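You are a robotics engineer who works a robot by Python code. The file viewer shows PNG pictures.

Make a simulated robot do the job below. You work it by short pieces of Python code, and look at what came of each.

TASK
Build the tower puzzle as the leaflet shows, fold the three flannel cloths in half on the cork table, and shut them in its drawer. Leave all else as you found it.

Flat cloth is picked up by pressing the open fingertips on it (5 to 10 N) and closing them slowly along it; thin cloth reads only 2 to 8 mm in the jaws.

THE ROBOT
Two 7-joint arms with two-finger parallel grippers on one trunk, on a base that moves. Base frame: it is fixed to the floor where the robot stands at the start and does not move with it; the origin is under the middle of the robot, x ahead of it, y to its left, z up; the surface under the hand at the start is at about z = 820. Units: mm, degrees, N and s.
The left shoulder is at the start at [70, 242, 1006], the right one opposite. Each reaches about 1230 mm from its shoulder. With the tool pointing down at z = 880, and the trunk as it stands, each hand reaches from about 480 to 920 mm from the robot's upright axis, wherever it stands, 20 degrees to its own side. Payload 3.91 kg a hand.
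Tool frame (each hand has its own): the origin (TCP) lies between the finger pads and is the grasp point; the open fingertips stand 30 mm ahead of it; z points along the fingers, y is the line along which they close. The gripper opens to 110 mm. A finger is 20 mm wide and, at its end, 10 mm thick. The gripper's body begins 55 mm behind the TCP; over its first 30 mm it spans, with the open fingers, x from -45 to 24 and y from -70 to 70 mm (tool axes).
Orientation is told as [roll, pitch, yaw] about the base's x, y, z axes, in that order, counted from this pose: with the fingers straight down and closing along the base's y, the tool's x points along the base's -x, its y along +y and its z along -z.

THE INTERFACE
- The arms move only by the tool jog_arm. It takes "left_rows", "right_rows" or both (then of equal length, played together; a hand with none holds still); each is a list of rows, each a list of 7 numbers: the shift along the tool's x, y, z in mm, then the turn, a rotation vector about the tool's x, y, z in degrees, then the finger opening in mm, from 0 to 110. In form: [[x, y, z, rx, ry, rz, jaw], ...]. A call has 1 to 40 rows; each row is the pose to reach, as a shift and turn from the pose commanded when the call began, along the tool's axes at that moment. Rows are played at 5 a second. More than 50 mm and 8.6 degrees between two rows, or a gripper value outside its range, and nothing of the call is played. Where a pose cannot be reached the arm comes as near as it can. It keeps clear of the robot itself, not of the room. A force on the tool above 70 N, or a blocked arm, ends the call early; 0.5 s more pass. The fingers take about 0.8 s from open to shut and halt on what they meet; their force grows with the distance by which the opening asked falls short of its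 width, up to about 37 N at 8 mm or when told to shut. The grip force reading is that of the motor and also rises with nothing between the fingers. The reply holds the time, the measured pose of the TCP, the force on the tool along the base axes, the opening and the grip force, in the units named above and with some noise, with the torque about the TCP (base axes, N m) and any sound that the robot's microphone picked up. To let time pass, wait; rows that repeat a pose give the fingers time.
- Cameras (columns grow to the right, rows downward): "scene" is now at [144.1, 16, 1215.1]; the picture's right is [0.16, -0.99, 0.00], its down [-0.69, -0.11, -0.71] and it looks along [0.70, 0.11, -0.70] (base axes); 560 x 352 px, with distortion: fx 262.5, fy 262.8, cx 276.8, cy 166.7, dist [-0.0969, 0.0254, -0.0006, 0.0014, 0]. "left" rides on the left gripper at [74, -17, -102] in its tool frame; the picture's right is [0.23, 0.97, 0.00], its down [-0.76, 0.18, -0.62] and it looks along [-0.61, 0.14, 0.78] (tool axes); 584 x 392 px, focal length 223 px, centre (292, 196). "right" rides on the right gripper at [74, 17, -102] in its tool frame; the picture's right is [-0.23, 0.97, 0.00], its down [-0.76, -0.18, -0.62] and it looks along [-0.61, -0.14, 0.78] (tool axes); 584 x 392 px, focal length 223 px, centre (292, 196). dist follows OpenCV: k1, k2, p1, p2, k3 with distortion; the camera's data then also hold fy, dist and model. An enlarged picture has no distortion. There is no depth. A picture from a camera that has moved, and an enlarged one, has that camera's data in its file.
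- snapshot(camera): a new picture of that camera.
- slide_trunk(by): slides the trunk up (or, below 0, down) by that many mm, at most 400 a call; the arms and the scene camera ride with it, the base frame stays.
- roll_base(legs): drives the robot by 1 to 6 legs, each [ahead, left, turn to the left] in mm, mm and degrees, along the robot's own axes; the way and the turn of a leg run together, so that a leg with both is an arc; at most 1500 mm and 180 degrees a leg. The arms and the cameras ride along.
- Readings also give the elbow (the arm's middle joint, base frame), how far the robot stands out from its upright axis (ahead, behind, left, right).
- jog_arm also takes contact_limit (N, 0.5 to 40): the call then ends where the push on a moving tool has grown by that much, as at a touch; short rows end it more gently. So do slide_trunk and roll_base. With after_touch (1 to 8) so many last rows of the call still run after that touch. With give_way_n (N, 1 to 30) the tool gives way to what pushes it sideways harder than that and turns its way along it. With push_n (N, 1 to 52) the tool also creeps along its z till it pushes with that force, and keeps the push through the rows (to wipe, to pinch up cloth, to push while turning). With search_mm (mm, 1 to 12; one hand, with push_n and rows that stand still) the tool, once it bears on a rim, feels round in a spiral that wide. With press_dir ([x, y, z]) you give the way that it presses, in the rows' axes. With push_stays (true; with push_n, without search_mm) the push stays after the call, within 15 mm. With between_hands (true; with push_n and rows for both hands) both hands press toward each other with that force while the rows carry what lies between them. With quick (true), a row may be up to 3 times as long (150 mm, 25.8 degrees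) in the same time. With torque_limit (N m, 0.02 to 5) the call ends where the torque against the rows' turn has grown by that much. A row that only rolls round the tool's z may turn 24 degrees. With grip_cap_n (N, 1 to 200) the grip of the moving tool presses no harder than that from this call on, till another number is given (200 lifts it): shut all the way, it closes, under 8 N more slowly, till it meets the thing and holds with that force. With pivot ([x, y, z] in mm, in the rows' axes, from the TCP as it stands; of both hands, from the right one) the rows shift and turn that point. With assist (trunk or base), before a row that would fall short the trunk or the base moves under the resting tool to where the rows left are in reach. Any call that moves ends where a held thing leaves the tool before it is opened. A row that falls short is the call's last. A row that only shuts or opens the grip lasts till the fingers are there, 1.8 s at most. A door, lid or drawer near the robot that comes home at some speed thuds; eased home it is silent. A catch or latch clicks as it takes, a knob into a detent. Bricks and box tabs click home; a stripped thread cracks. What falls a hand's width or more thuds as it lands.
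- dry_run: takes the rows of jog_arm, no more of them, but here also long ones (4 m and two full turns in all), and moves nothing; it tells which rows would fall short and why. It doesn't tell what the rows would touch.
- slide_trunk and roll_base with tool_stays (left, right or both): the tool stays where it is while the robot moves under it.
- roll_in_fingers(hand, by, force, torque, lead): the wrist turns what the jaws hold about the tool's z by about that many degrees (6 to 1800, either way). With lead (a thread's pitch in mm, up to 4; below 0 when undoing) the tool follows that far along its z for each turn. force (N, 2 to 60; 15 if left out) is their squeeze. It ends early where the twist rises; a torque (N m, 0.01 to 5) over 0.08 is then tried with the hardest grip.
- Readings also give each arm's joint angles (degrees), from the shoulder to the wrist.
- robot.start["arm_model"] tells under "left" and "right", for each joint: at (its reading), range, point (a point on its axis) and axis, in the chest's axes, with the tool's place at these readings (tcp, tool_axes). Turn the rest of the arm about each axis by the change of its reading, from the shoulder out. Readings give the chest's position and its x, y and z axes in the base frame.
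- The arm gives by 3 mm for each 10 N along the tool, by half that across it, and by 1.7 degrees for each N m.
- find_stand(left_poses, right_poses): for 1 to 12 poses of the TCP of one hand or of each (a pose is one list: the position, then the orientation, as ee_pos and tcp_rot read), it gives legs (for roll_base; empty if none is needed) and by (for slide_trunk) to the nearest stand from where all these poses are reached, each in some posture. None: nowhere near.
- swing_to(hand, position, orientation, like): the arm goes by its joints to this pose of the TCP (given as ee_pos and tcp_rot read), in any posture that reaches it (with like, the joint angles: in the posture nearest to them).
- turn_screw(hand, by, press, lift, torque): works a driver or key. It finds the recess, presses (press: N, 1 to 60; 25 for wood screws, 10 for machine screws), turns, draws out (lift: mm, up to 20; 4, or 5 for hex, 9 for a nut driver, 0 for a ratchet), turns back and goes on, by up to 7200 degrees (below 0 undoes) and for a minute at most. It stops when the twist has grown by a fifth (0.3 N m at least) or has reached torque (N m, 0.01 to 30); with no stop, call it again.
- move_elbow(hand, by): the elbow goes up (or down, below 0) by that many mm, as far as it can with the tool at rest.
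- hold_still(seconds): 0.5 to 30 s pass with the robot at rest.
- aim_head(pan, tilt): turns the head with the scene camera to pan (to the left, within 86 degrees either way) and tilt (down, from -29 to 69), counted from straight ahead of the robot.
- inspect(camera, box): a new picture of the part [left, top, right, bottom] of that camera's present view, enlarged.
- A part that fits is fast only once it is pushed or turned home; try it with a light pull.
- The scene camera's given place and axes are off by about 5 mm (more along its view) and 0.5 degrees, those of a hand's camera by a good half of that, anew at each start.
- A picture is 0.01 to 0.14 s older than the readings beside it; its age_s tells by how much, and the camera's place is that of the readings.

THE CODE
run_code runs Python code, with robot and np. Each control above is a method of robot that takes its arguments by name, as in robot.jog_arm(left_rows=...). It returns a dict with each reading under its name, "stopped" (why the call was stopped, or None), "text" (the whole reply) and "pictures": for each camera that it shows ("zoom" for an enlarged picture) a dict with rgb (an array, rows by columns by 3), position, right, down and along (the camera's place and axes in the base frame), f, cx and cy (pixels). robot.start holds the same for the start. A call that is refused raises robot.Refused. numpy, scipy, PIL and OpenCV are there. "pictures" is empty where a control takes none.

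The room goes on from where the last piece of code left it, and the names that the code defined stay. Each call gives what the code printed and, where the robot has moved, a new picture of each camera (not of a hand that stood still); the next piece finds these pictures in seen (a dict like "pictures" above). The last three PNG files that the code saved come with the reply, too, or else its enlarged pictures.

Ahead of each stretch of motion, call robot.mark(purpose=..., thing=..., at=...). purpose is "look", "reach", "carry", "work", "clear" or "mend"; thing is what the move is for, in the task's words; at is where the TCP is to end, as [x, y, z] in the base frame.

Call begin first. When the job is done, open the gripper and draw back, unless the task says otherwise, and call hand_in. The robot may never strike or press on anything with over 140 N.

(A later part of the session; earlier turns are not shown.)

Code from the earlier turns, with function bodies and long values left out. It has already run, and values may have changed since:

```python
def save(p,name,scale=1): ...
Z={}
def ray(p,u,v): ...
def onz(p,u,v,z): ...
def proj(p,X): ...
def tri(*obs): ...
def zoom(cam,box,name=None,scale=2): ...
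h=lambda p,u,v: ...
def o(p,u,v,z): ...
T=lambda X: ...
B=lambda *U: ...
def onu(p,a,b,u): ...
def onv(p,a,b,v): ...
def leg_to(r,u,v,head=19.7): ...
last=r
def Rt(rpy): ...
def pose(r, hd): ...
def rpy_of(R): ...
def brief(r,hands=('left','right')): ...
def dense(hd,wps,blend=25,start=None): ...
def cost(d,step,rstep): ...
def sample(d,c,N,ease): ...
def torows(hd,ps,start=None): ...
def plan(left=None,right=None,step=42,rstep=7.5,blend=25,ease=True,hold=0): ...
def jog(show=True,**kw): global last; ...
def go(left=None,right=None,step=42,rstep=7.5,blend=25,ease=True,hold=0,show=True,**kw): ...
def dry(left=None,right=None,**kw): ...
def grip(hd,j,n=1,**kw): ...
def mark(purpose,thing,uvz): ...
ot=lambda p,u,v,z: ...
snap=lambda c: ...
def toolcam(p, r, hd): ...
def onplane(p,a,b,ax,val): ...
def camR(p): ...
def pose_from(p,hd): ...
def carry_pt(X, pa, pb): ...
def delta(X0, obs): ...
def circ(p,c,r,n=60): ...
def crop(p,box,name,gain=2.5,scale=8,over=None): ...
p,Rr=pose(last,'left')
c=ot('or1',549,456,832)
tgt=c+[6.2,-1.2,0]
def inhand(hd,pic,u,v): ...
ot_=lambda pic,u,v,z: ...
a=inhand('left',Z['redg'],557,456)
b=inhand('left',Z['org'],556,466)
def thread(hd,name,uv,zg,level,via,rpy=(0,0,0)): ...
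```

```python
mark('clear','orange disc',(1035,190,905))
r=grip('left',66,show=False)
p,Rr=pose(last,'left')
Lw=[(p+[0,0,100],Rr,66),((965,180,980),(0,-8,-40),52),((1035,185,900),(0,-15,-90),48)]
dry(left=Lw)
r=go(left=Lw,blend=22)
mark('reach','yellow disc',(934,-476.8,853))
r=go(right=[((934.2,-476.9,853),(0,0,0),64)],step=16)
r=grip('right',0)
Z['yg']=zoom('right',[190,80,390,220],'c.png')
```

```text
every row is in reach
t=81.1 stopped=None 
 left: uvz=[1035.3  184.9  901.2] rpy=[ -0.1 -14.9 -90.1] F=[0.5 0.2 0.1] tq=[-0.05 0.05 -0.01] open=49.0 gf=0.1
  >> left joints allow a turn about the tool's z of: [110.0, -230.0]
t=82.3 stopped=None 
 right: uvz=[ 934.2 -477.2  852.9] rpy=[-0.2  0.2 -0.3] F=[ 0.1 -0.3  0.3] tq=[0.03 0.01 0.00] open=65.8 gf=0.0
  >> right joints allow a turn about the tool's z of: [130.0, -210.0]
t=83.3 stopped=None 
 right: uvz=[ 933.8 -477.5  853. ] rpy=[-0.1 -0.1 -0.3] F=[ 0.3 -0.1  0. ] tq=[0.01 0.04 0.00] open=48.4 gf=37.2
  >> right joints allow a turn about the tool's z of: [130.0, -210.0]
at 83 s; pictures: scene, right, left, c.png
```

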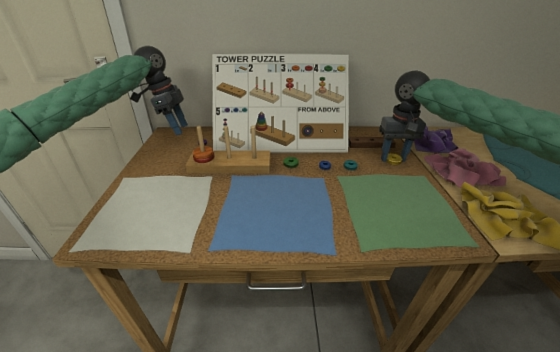

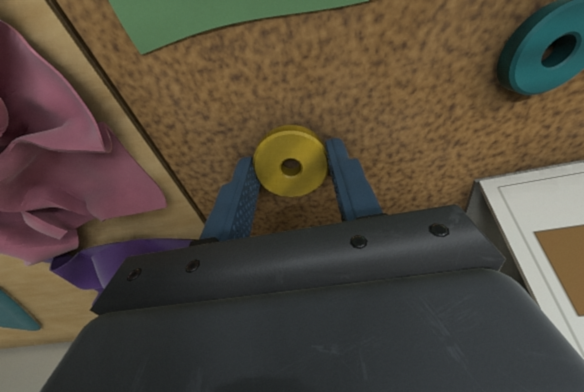

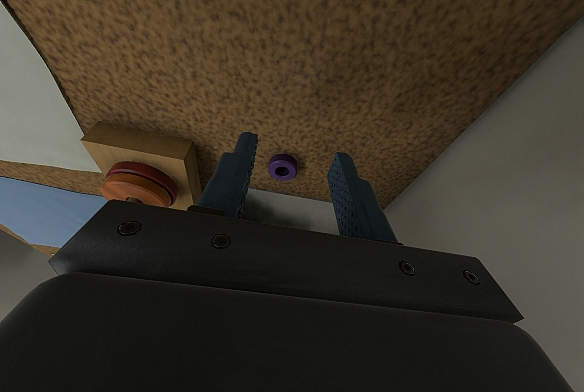

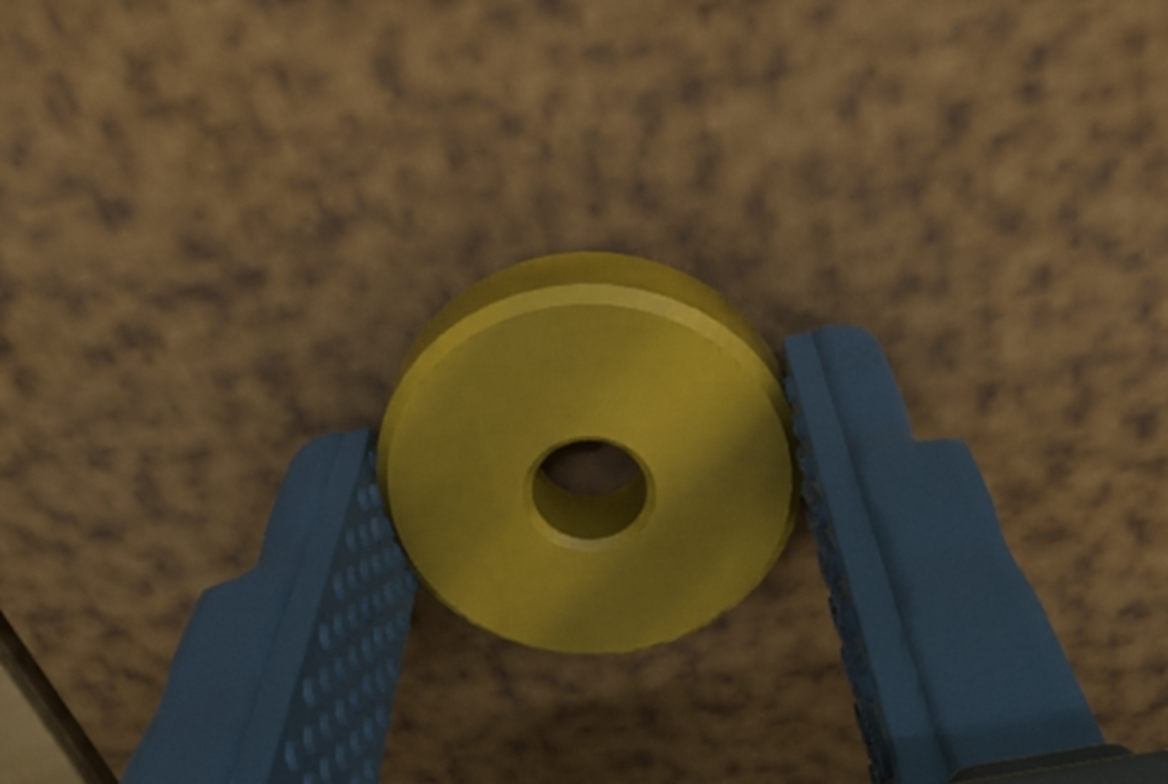

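```python
iy=inhand('right',Z['yg'],590,493);print(iy)
PEG=np.array([910.3,80.5])
uv=PEG+[iy[0],-iy[1]];print(uv)
p,Rr=pose(last,'right')
mark('carry','yellow disc',(*uv,902))
r=go(right=[(p+[0,0,50],Rr),((915,-200,996),(0,0,0)),((*uv,996),),((*uv,981),)],blend=25)
Z['d1']=zoom('right',[190,60,390,220],'a.png')
Z['sd1']=zoom('scene',[170,103,232,150],'b.png')
```

```text
[ 0.2  0.2 21. ]
[910.5  80.3]
t=87.8 stopped=None 
 right: uvz=[910.4  79.5 982.4] rpy=[0.1 0.1 0.2] F=[ 0.3 -0.1 -0.3] tq=[0.01 0.02 0.00] open=48.4 gf=37.0
  >> right joints allow a turn about the tool's z of: [100.0, -240.0]
at 88 s; pictures: scene, right, a.png, b.png
```

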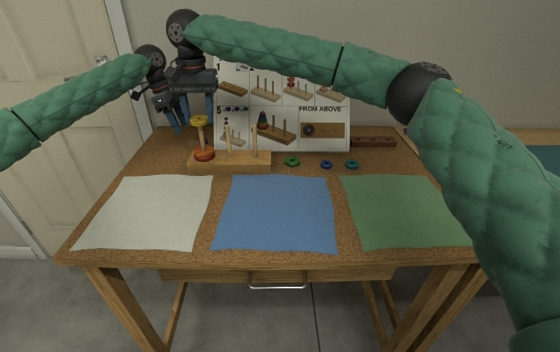

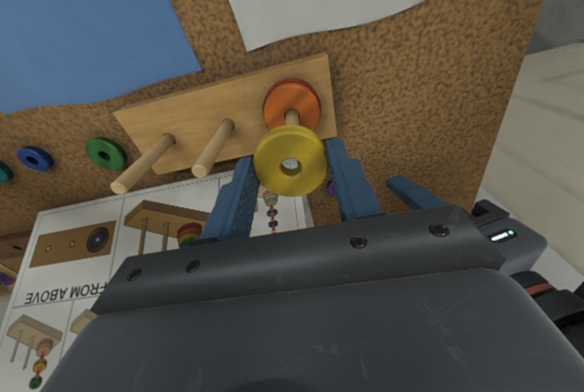

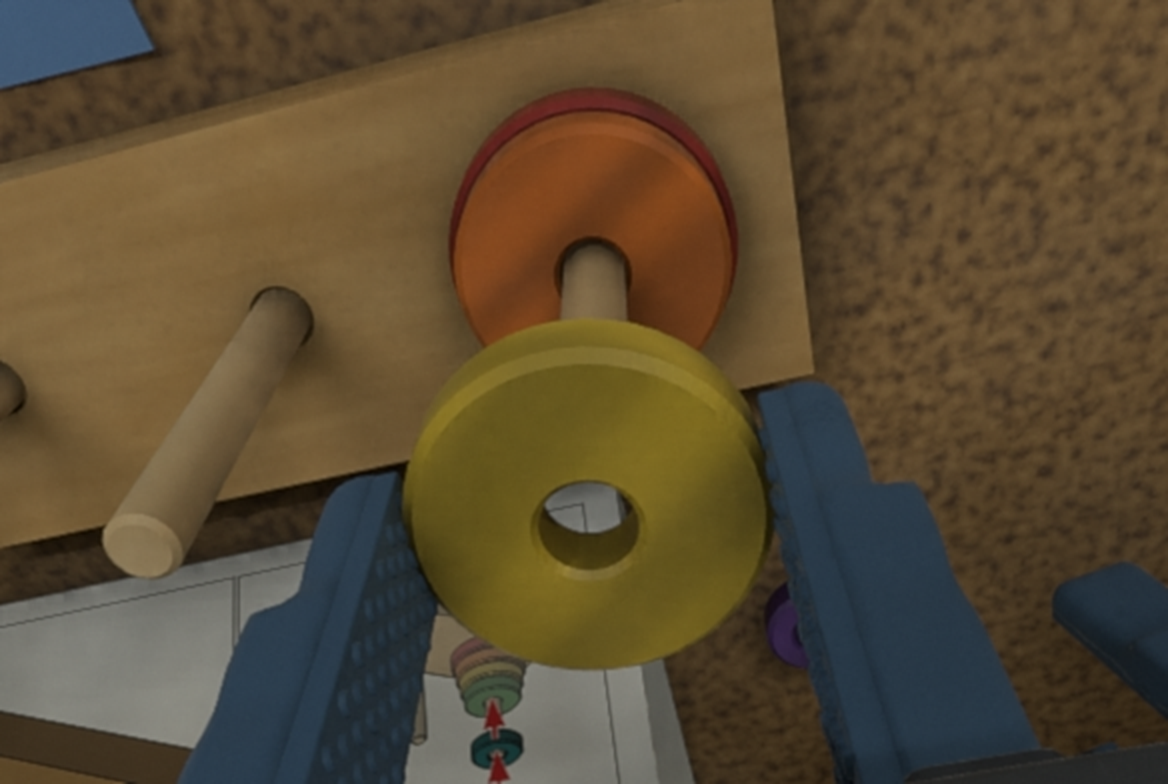

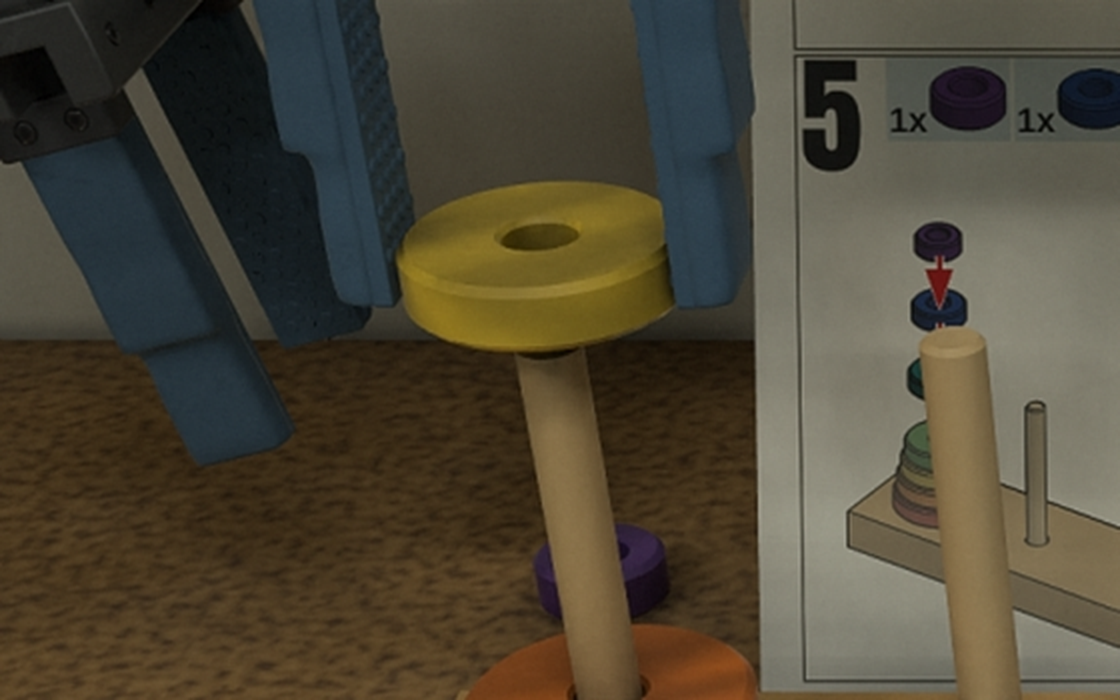

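```python
print('disc',ot('d1',589,531,961.4),'orange',ot('d1',593,274,869),'peg2 top',ot('d1',140,549,942))
print('scene',onu(Z['sd1'],538/2,236/2,912.6),onu(Z['sd1'],548/2,343/2,912.6),onu(Z['sd1'],954/2,340/2,912.6))
p,Rr=pose(last,'right')
uv=np.array([910.2,80.4])
r=go(right=[((*uv,p[2]-3),(0,0,0)),((*uv,845+24+33-0.8),)],step=5,blend=1,ease=False,contact_limit=6)
Z['sd2']=zoom('scene',[160,105,260,180],'b.png')
```

```text
disc [910.8  79.6 961.4] orange [908.3  80.7 869. ] peg2 top [909.9   8.4 942. ]
scene [912.6  84.9 962. ] [912.6  86.4 941.3] [912.6  13.  942.1]
t=91.7 stopped=None 
 right: uvz=[910.4  79.9 902.1] rpy=[0.  0.1 0.2] F=[ 1.  -0.1  3.1] tq=[-0.05 0.04 0.01] open=48.4 gf=36.5
  >> right joints allow a turn about the tool's z of: [100.0, -240.0]
at 92 s; pictures: scene, right, b.png
```

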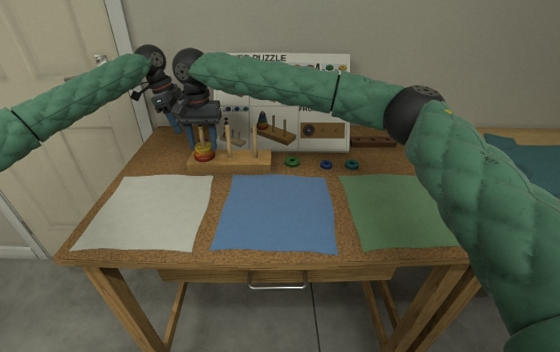

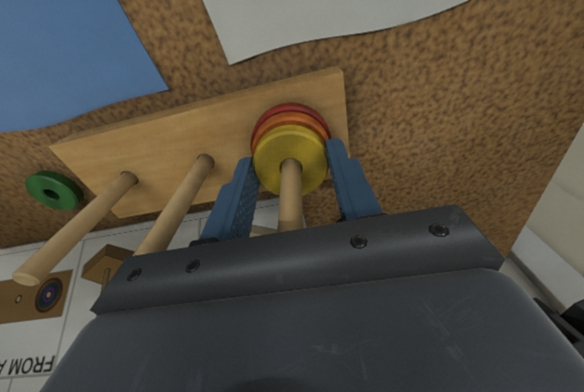

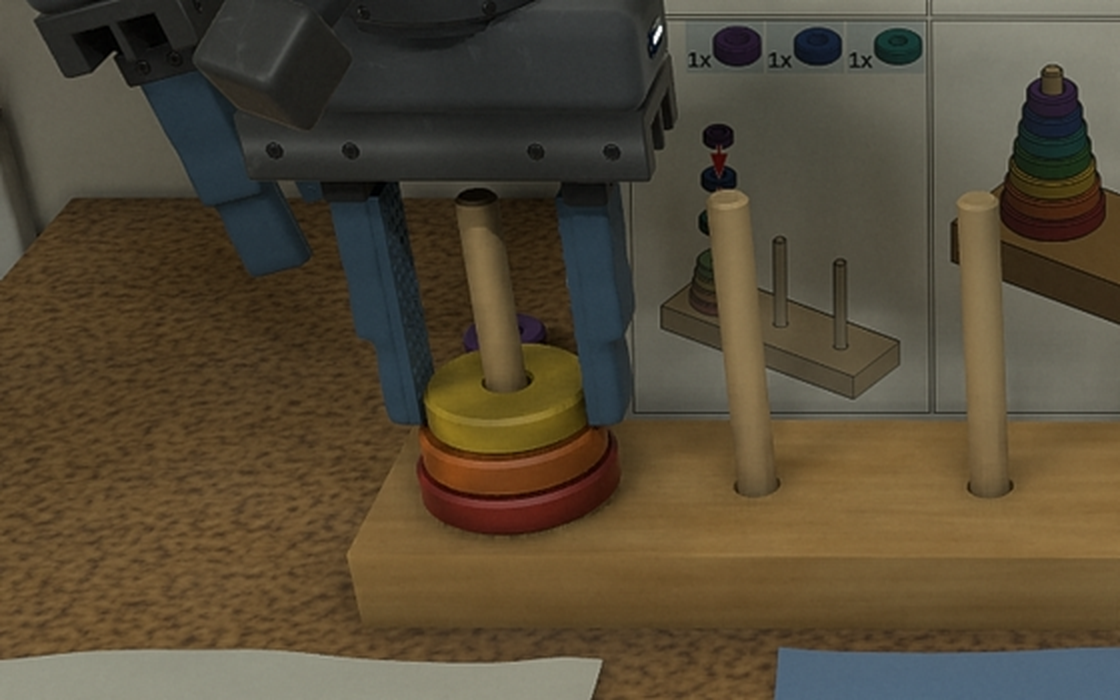

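```python
def fetch(name,prev,uv,open0,open1):
    mark('clear',prev,(910,80,990))
    grip('right',open0,show=False)
    p,Rr=pose(last,'right')
    mark('reach',name,(*uv,853))
    vv=max(uv[1],-150) 
    go(right=[((p[0],p[1],990),Rr,open0),((uv[0],vv,990),(0,0,0),open1),((*uv,905),),((*uv,853.5),)] if uv[1]<-200 else [((p[0],p[1],990),Rr,open0),((*uv,990),(0,0,0),open1),((*uv,853.5),)],blend=28)
    return zoom('right',[190,80,390,220],'c.png')
Z['gg0']=fetch('green disc','yellow disc',(916.7,-167.9),62,60)
Z['sd2']=zoom('scene',[160,105,320,190],'b.png')
```

```text
t=96.0 stopped=None 
 right: uvz=[ 918.  -168.7  853.3] rpy=[-0.1  0.   0.2] F=[ 0.3 -0.3  0.1] tq=[0.02 0.02 0.00] open=59.2 gf=0.0
  >> right joints allow a turn about the tool's z of: [100.0, -230.0]
at 96 s; pictures: scene, right, c.png, b.png
```

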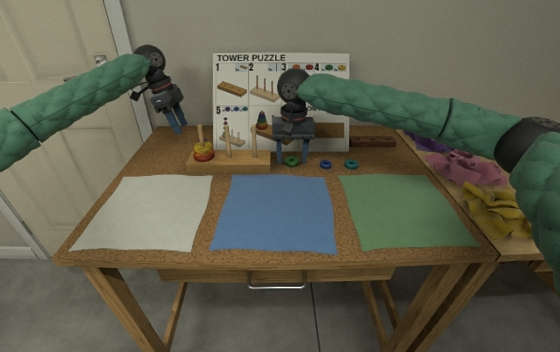

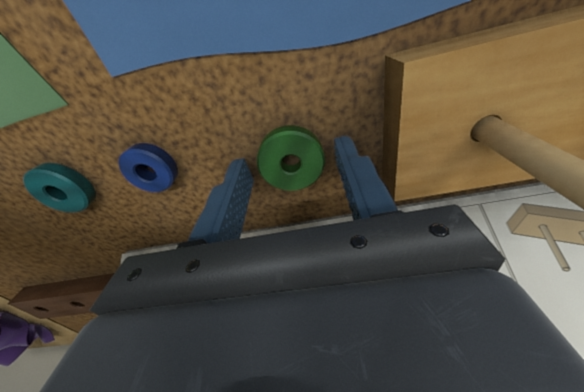

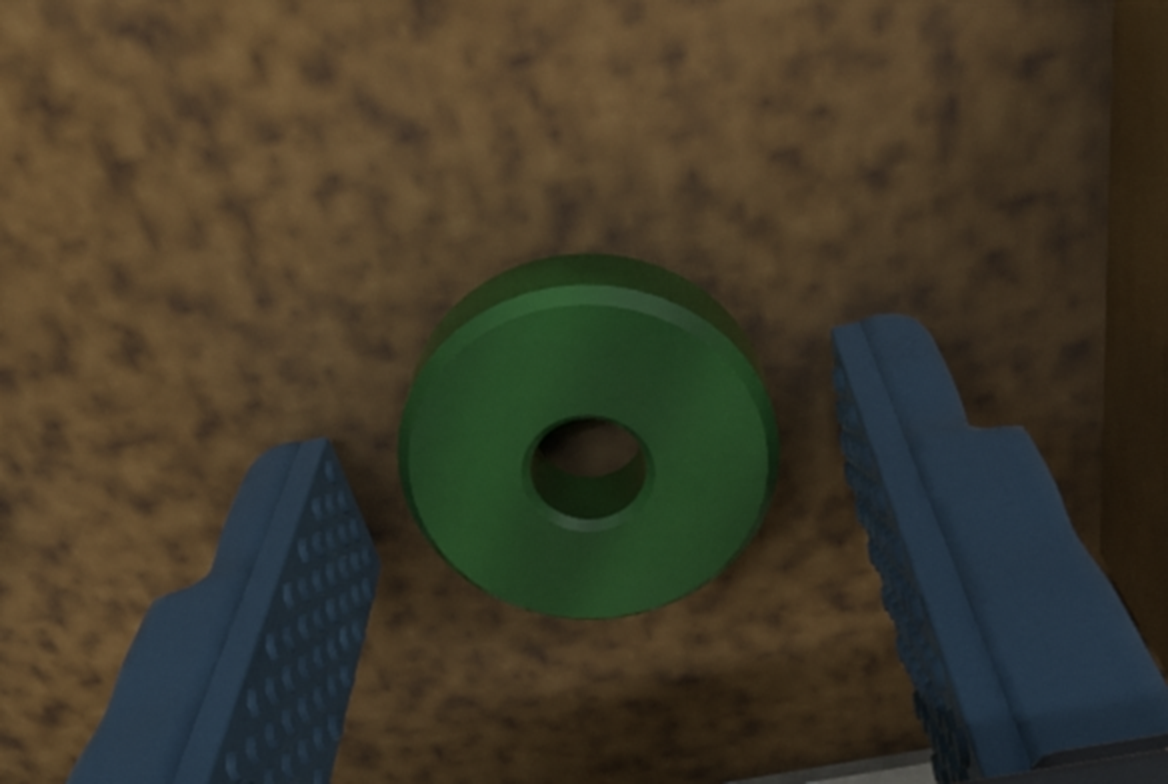

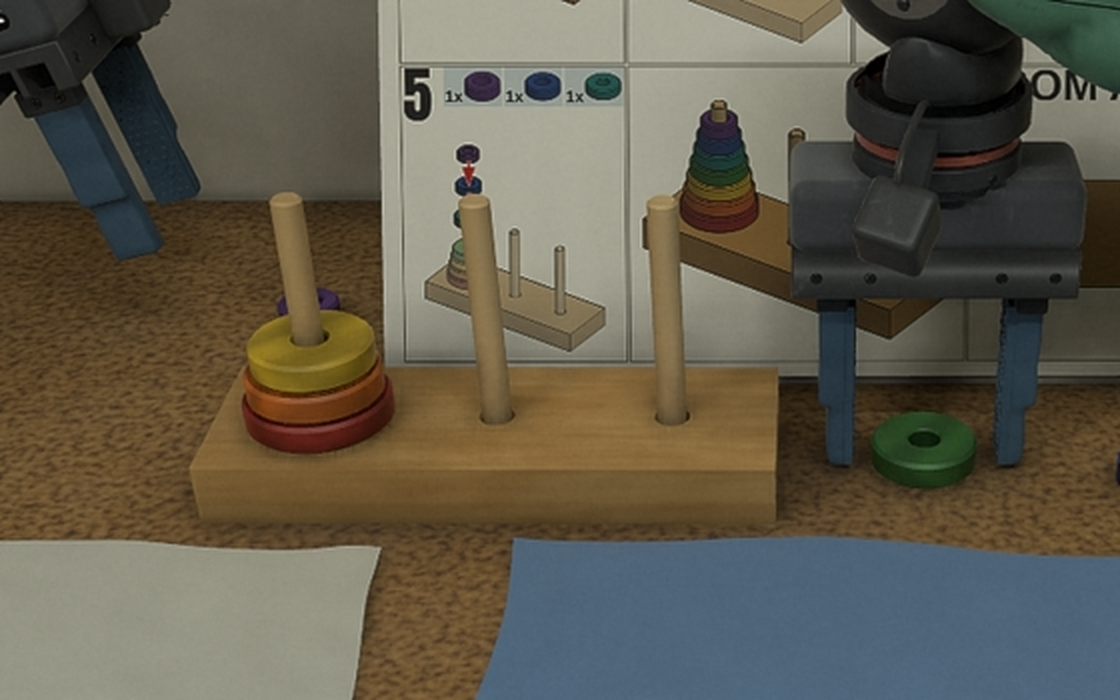

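```python
def take(pic,u,v,hd='right'):
    c=ot_(pic,u,v,832);print('disc',c)
    p,Rr=pose(last,hd); pc,_=pose_from(pic,hd)
    d=c-pc; d[2]=0; d[1]-=0.2
    go(**{hd:[(p+d,Rr,0)]},ease=False)
    z=zoom(hd,[190,80,390,220],'c.png'); pc,_=pose_from(z,hd)
    return c[0]-pc[0], pose(last,hd)[0][2]
PEG=np.array([910.0,80.3])
du,zg=take(Z['gg0'],589,473);print(du,zg)
r=thread('right','green disc',(PEG[0]-du,PEG[1]),zg,3,lambda p,Rr:[((p[0],p[1],996),Rr)])
Z['sd2']=zoom('scene',[160,105,260,180],'b.png')
```

```text
disc [ 915.6 -168.   832. ]
t=97.0 stopped=None 
 right: uvz=[ 915.4 -167.9  853. ] rpy=[-0.2  0.2  0.2] F=[ 0.3 -0.1  0. ] tq=[0.01 0.04 -0.01] open=42.3 gf=37.5
  >> right joints allow a turn about the tool's z of: [100.0, -230.0]
-0.0005795573879368021 853.0
above [908.4  80.4 982.1]
t=102.9 stopped=None 
 right: uvz=[911.4  80.2 914.6] rpy=[ 0.  -0.1 -0.3] F=[ 0.1 -0.1  2.9] tq=[-0.05 0.05 0.00] open=42.3 gf=36.8
  >> right joints allow a turn about the tool's z of: [100.0, -240.0]
at 103 s; pictures: scene, right, c.png, b.png
```

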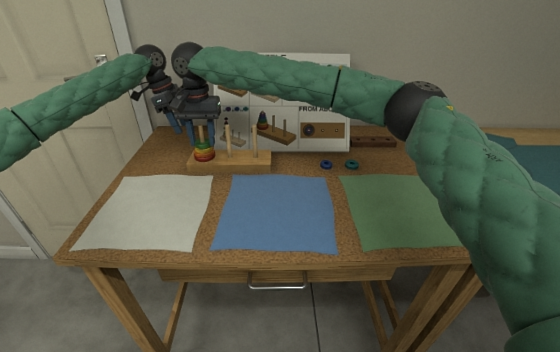

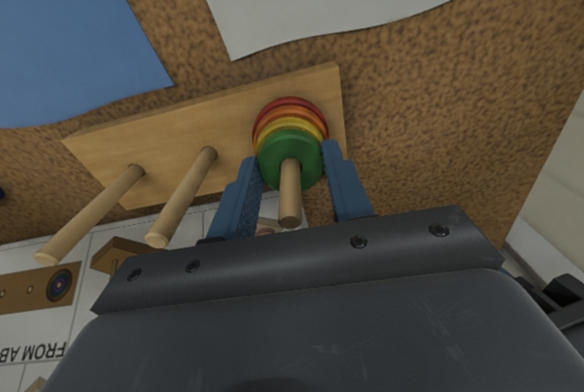

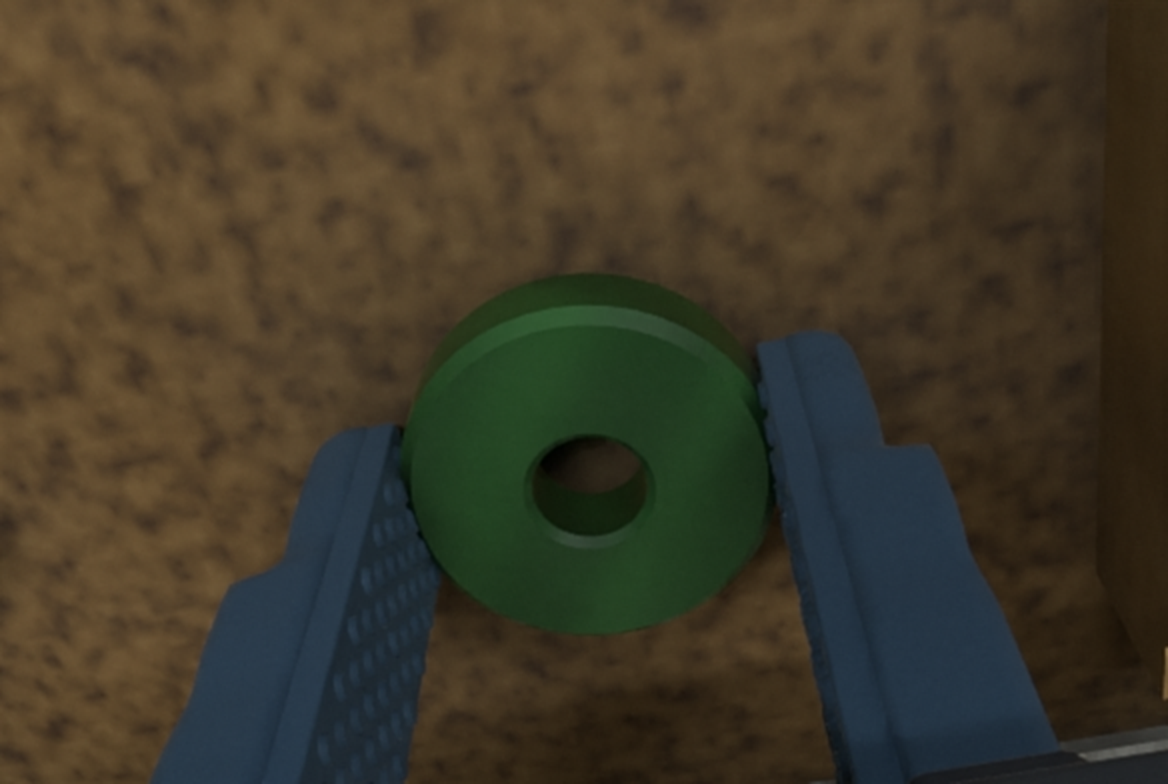

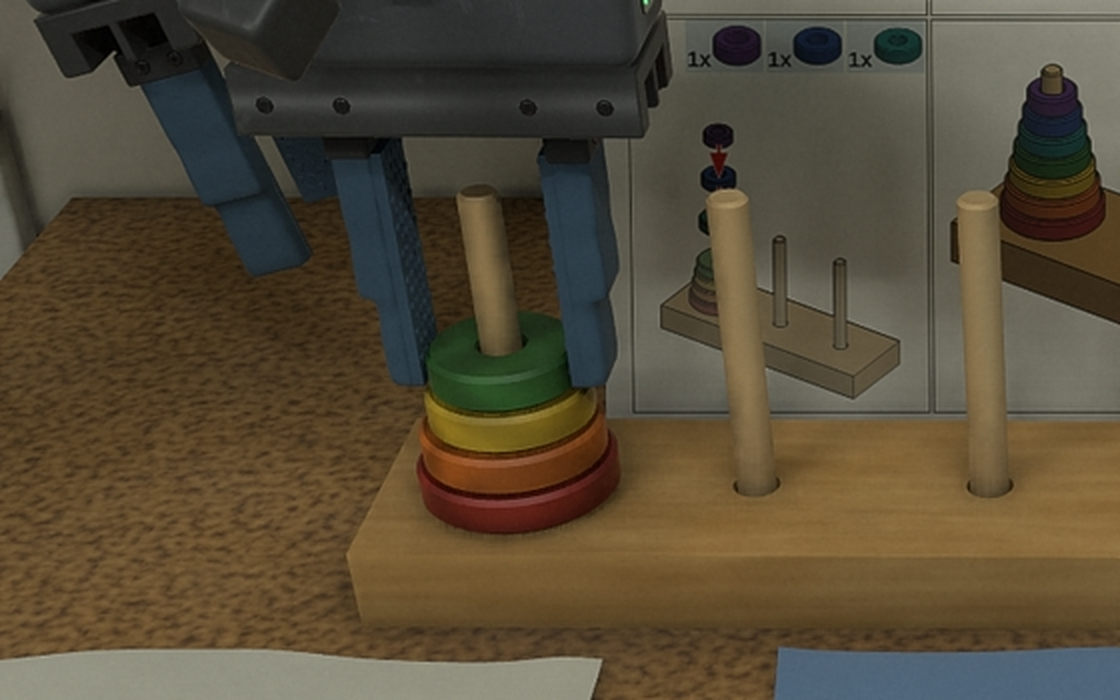

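```python
zt_=zoom('right',[250,190,330,244],'a.png')
print('peg top approx',T(onz(seen['right'],289.3,221.5,942)))
Z['gg0']=fetch('teal disc','green disc',(900.5,-337.5),56,54)
```

```text
peg top approx [911.5  79.9 942. ]
t=107.8 stopped=None 
 right: uvz=[ 900.6 -337.9  851.5] rpy=[ 0.1 -0.2 -0.3] F=[ 0.2 -0.2 -0.1] tq=[0.03 0.03 0.00] open=53.1 gf=0.2
  >> right joints allow a turn about the tool's z of: [110.0, -220.0]
at 108 s; pictures: scene, right, a.png, c.png
```

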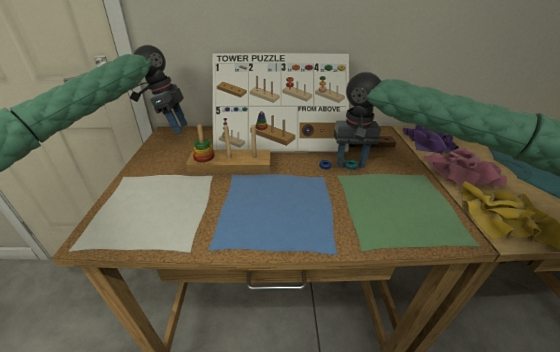

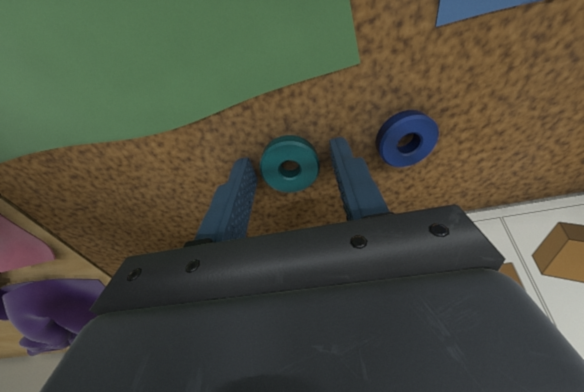

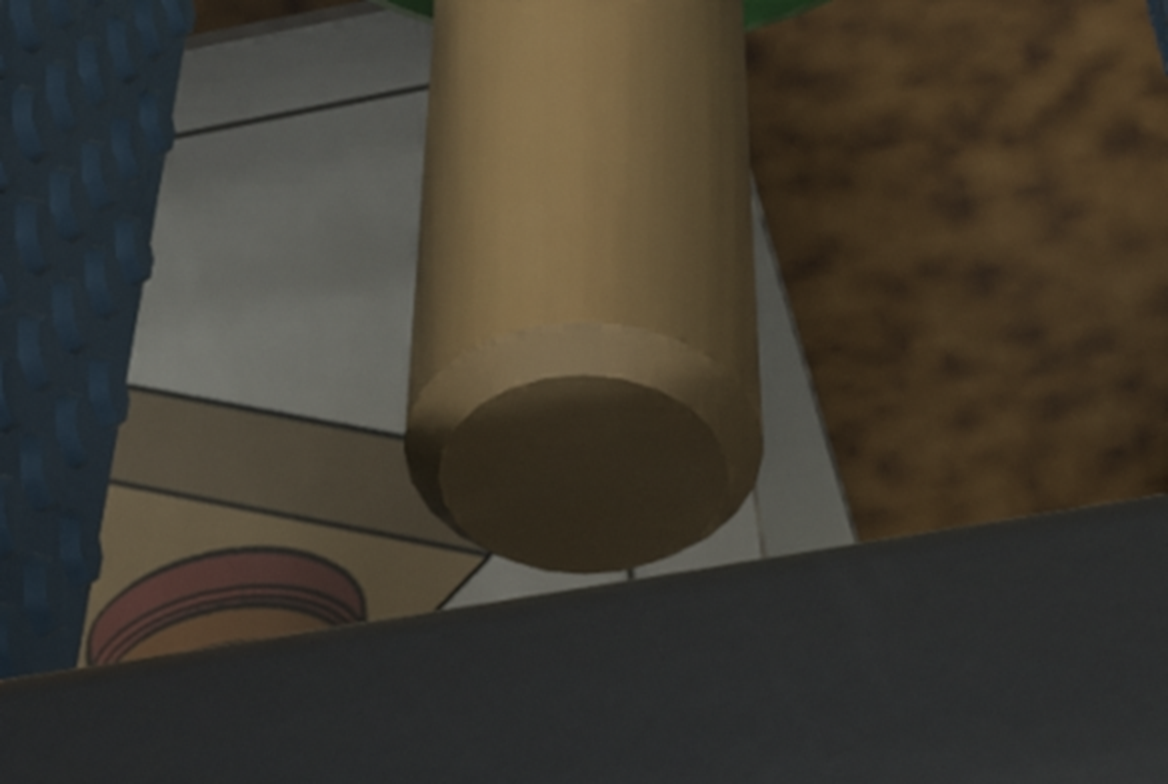

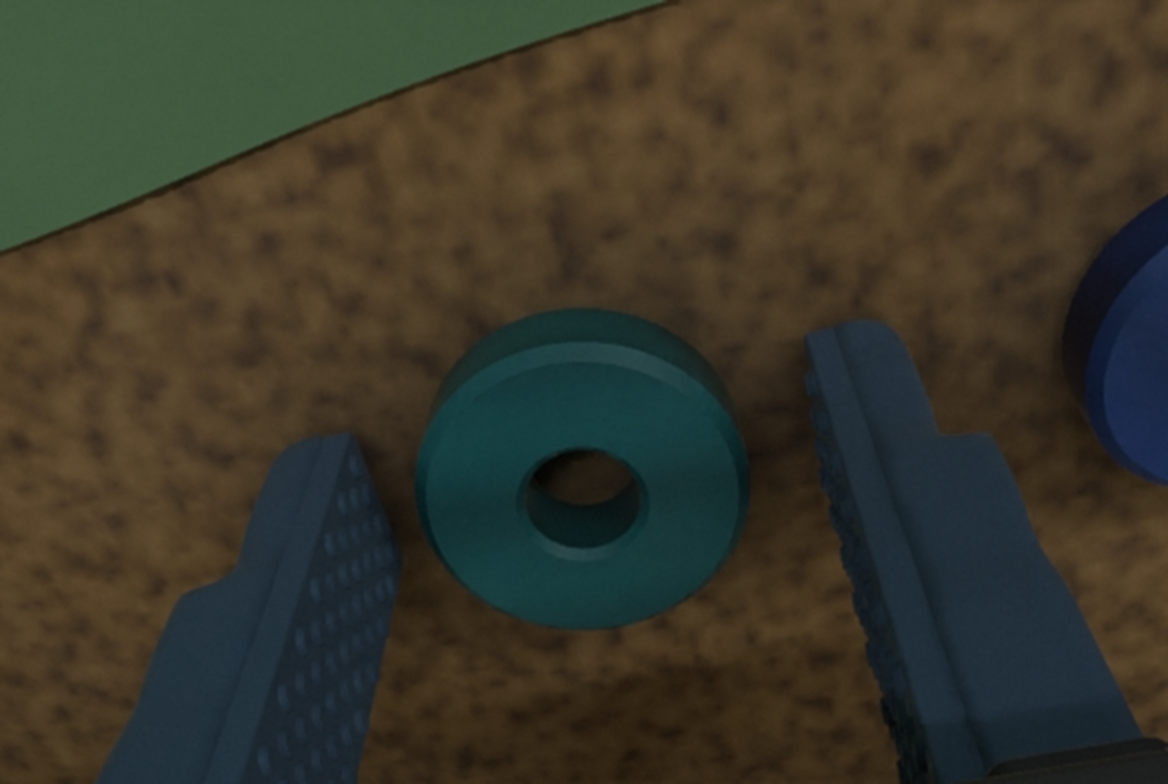

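```python
print('peg top',ot_(zt_,584,474,942),'blue',T(onz(seen['right'],409,143.5,832)))
def thread(hd,name,uv,zg,level,via,rpy=(0,0,0)):
    off=zg-820; zend=845+12*level+off
    mark('carry',name,(*uv,zend))
    p,Rr=pose(last,hd)
    go(**{hd:via(p,Rr)+[((*uv,942+off+19),rpy),((*uv,942+off+7),)]},blend=25,show=False)
    p,Rr=pose(last,hd);print('above',p)
    w=(np.array(uv)+p[:2])/2
    return go(**{hd:[((*w,p[2]-3),rpy),((*w,zend+0.2),)]},step=5,blend=1,ease=False,contact_limit=6)
PEG=np.array([910.6,80.2])
du,zg=take(Z['gg0'],583,504);print(du,zg)
r=thread('right','teal disc',(PEG[0]-du,PEG[1]),zg,4,lambda p,Rr:[(p+[0,0,55],Rr),((905,-170,994),(0,0,0))])
Z['sd2']=zoom('scene',[160,105,260,180],'b.png')
```

```text
peg top [912.3  80.  942. ] blue [ 899.6 -265.4  832. ]
disc [ 901.1 -338.5  832. ]
t=108.6 stopped=None 
 right: uvz=[ 901.5 -338.3  851.5] rpy=[ 0.  -0.1 -0.2] F=[ 0.2 -0.1 -0.2] tq=[0.01 0.02 0.00] open=37.1 gf=37.6
  >> right joints allow a turn about the tool's z of: [110.0, -220.0]
-0.6696120669358834 851.5
above [910.3  78.6 982.5]
t=115.3 stopped=None 
 right: uvz=[910.6  79.6 924.8] rpy=[-0.2  0.1 -0.2] F=[ 0.2 -0.2  0. ] tq=[0.03 0.01 0.00] open=37.1 gf=37.3
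  >> right joints allow a turn about the tool's z of: [100.0, -240.0]
at 115 s; pictures: scene, right, c.png, b.png
```

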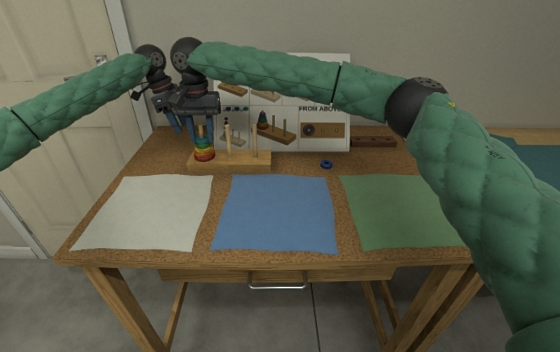

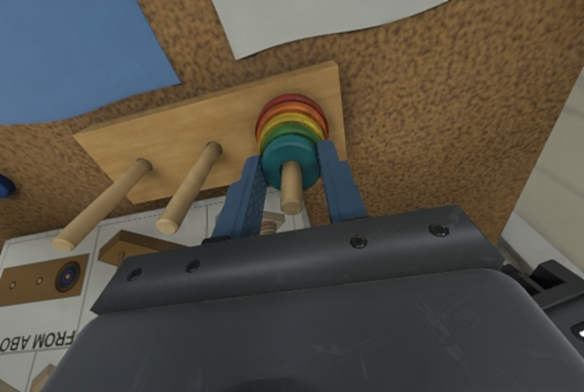

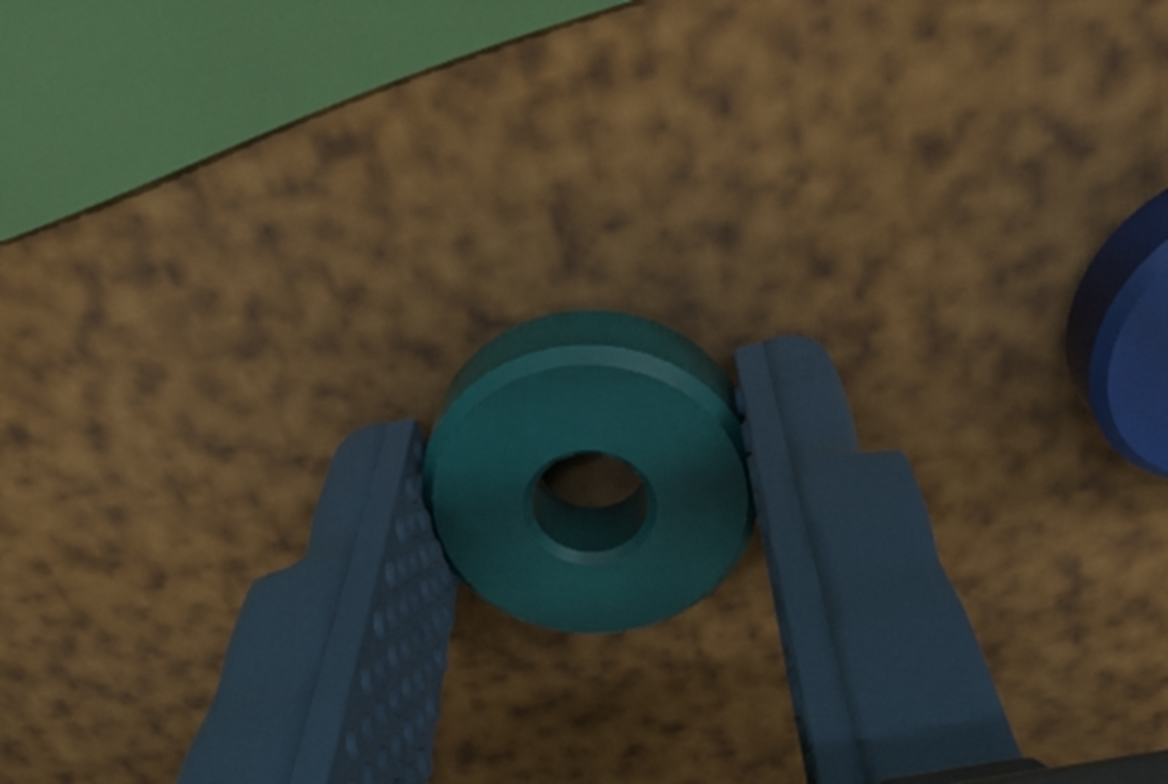

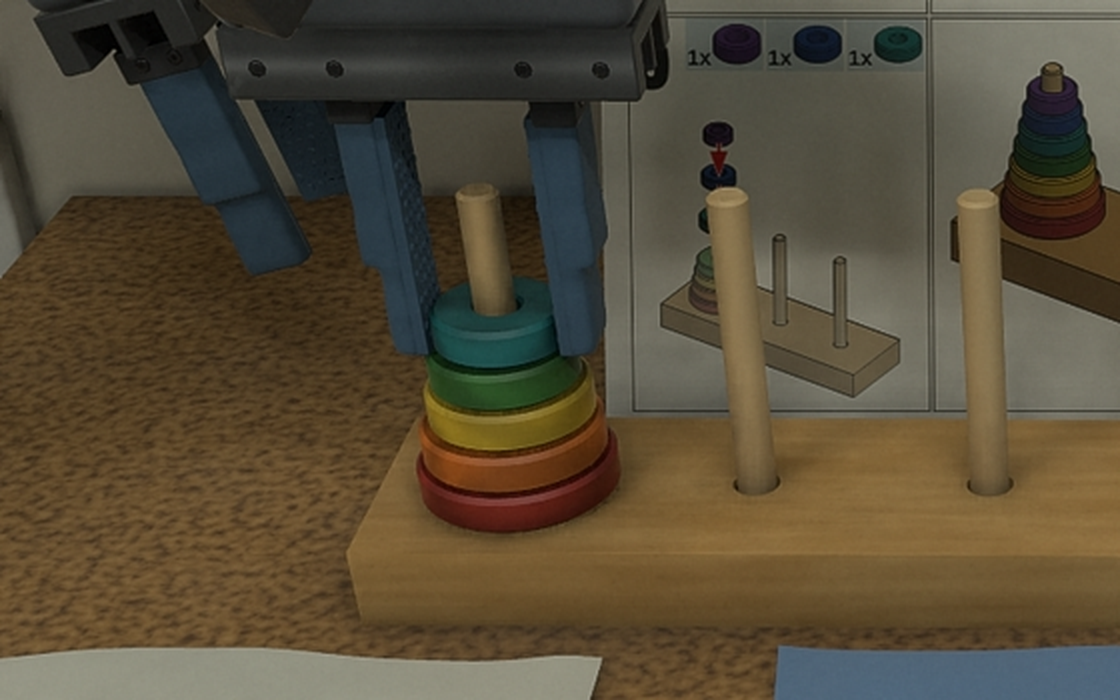

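```python
Z['gg0']=fetch('blue disc','teal disc',(899.8,-265),50,48)
```

```text
t=119.9 stopped=None 
 right: uvz=[ 899.3 -264.   853.3] rpy=[ 0.  -0.2 -0.2] F=[ 0.2 -0.1  0.1] tq=[0.01 0.02 0.00] open=47.0 gf=0.1
  >> right joints allow a turn about the tool's z of: [110.0, -230.0]
at 120 s; pictures: scene, right, c.png
```

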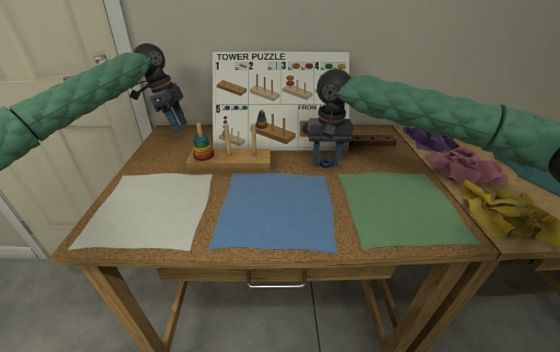

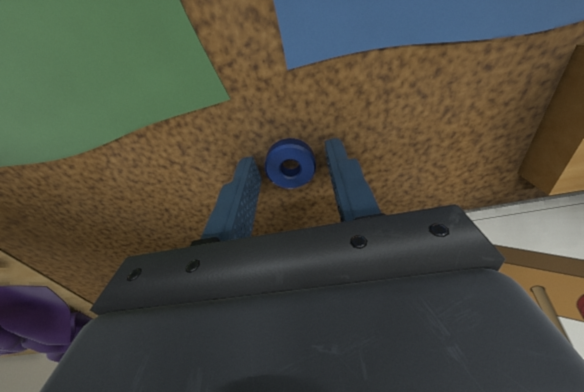

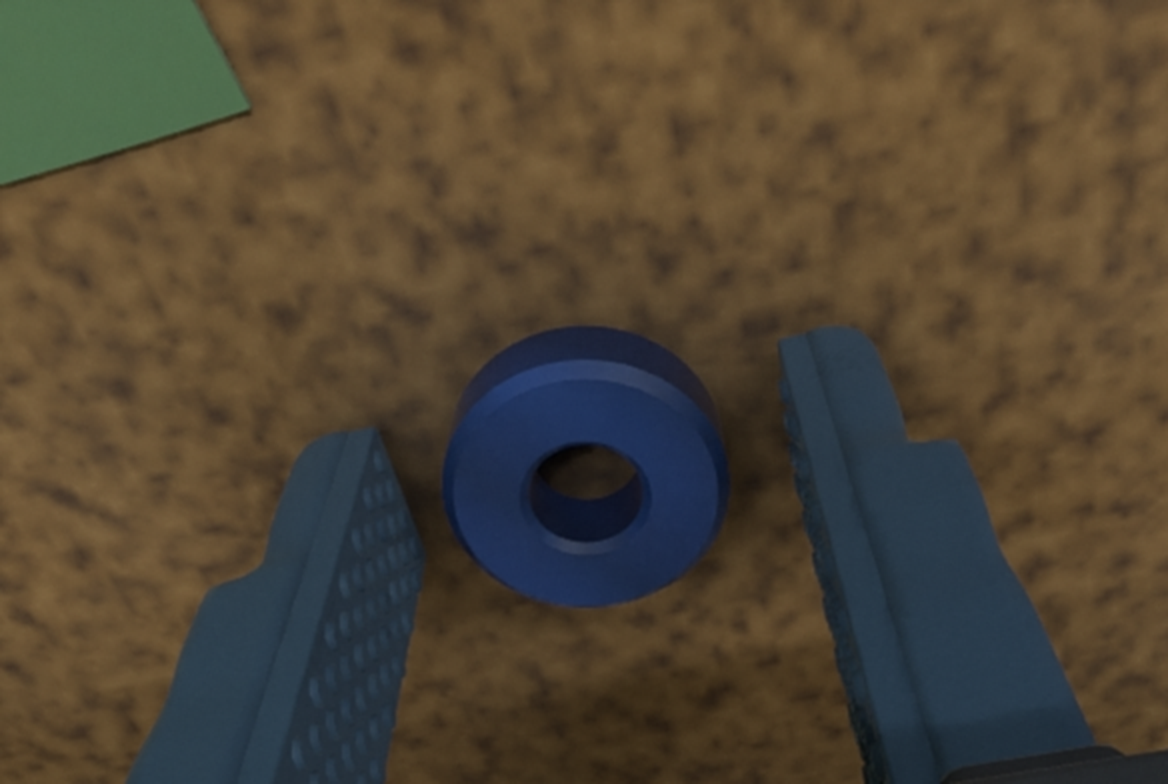

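```python
du,zg=take(Z['gg0'],586,497);print(du,zg)
r=thread('right','blue disc',(PEG[0]-du,PEG[1]),zg,5,lambda p,Rr:[(p+[0,0,60],Rr),((905,-150,996),(0,0,0))])
Z['sd2']=zoom('scene',[160,105,260,180],'b.png')
Z['pu0']=zoom('left',[230,125,340,200],'a.png')
Z['ptop']=zoom('right',[250,150,330,230],'c.png')
```

```text
disc [ 900.1 -264.5  832. ]
t=120.7 stopped=None 
 right: uvz=[ 900.4 -264.6  853.5] rpy=[-0.1  0.  -0.2] F=[ 0.2 -0.2 -0.1] tq=[0.01 0.01 0.01] open=32.5 gf=36.9
  >> right joints allow a turn about the tool's z of: [110.0, -230.0]
-0.5375997032936084 853.5
above [909.1  79.5 983.8]
t=126.6 stopped=None 
 right: uvz=[909.6  79.6 938.7] rpy=[ 0.  -0.1 -0.2] F=[ 0.2 -0.2  0. ] tq=[-0.01 0.01 0.00] open=32.5 gf=36.6
  >> right joints allow a turn about the tool's z of: [100.0, -240.0]
at 127 s; pictures: scene, right, b.png, a.png, c.png
```

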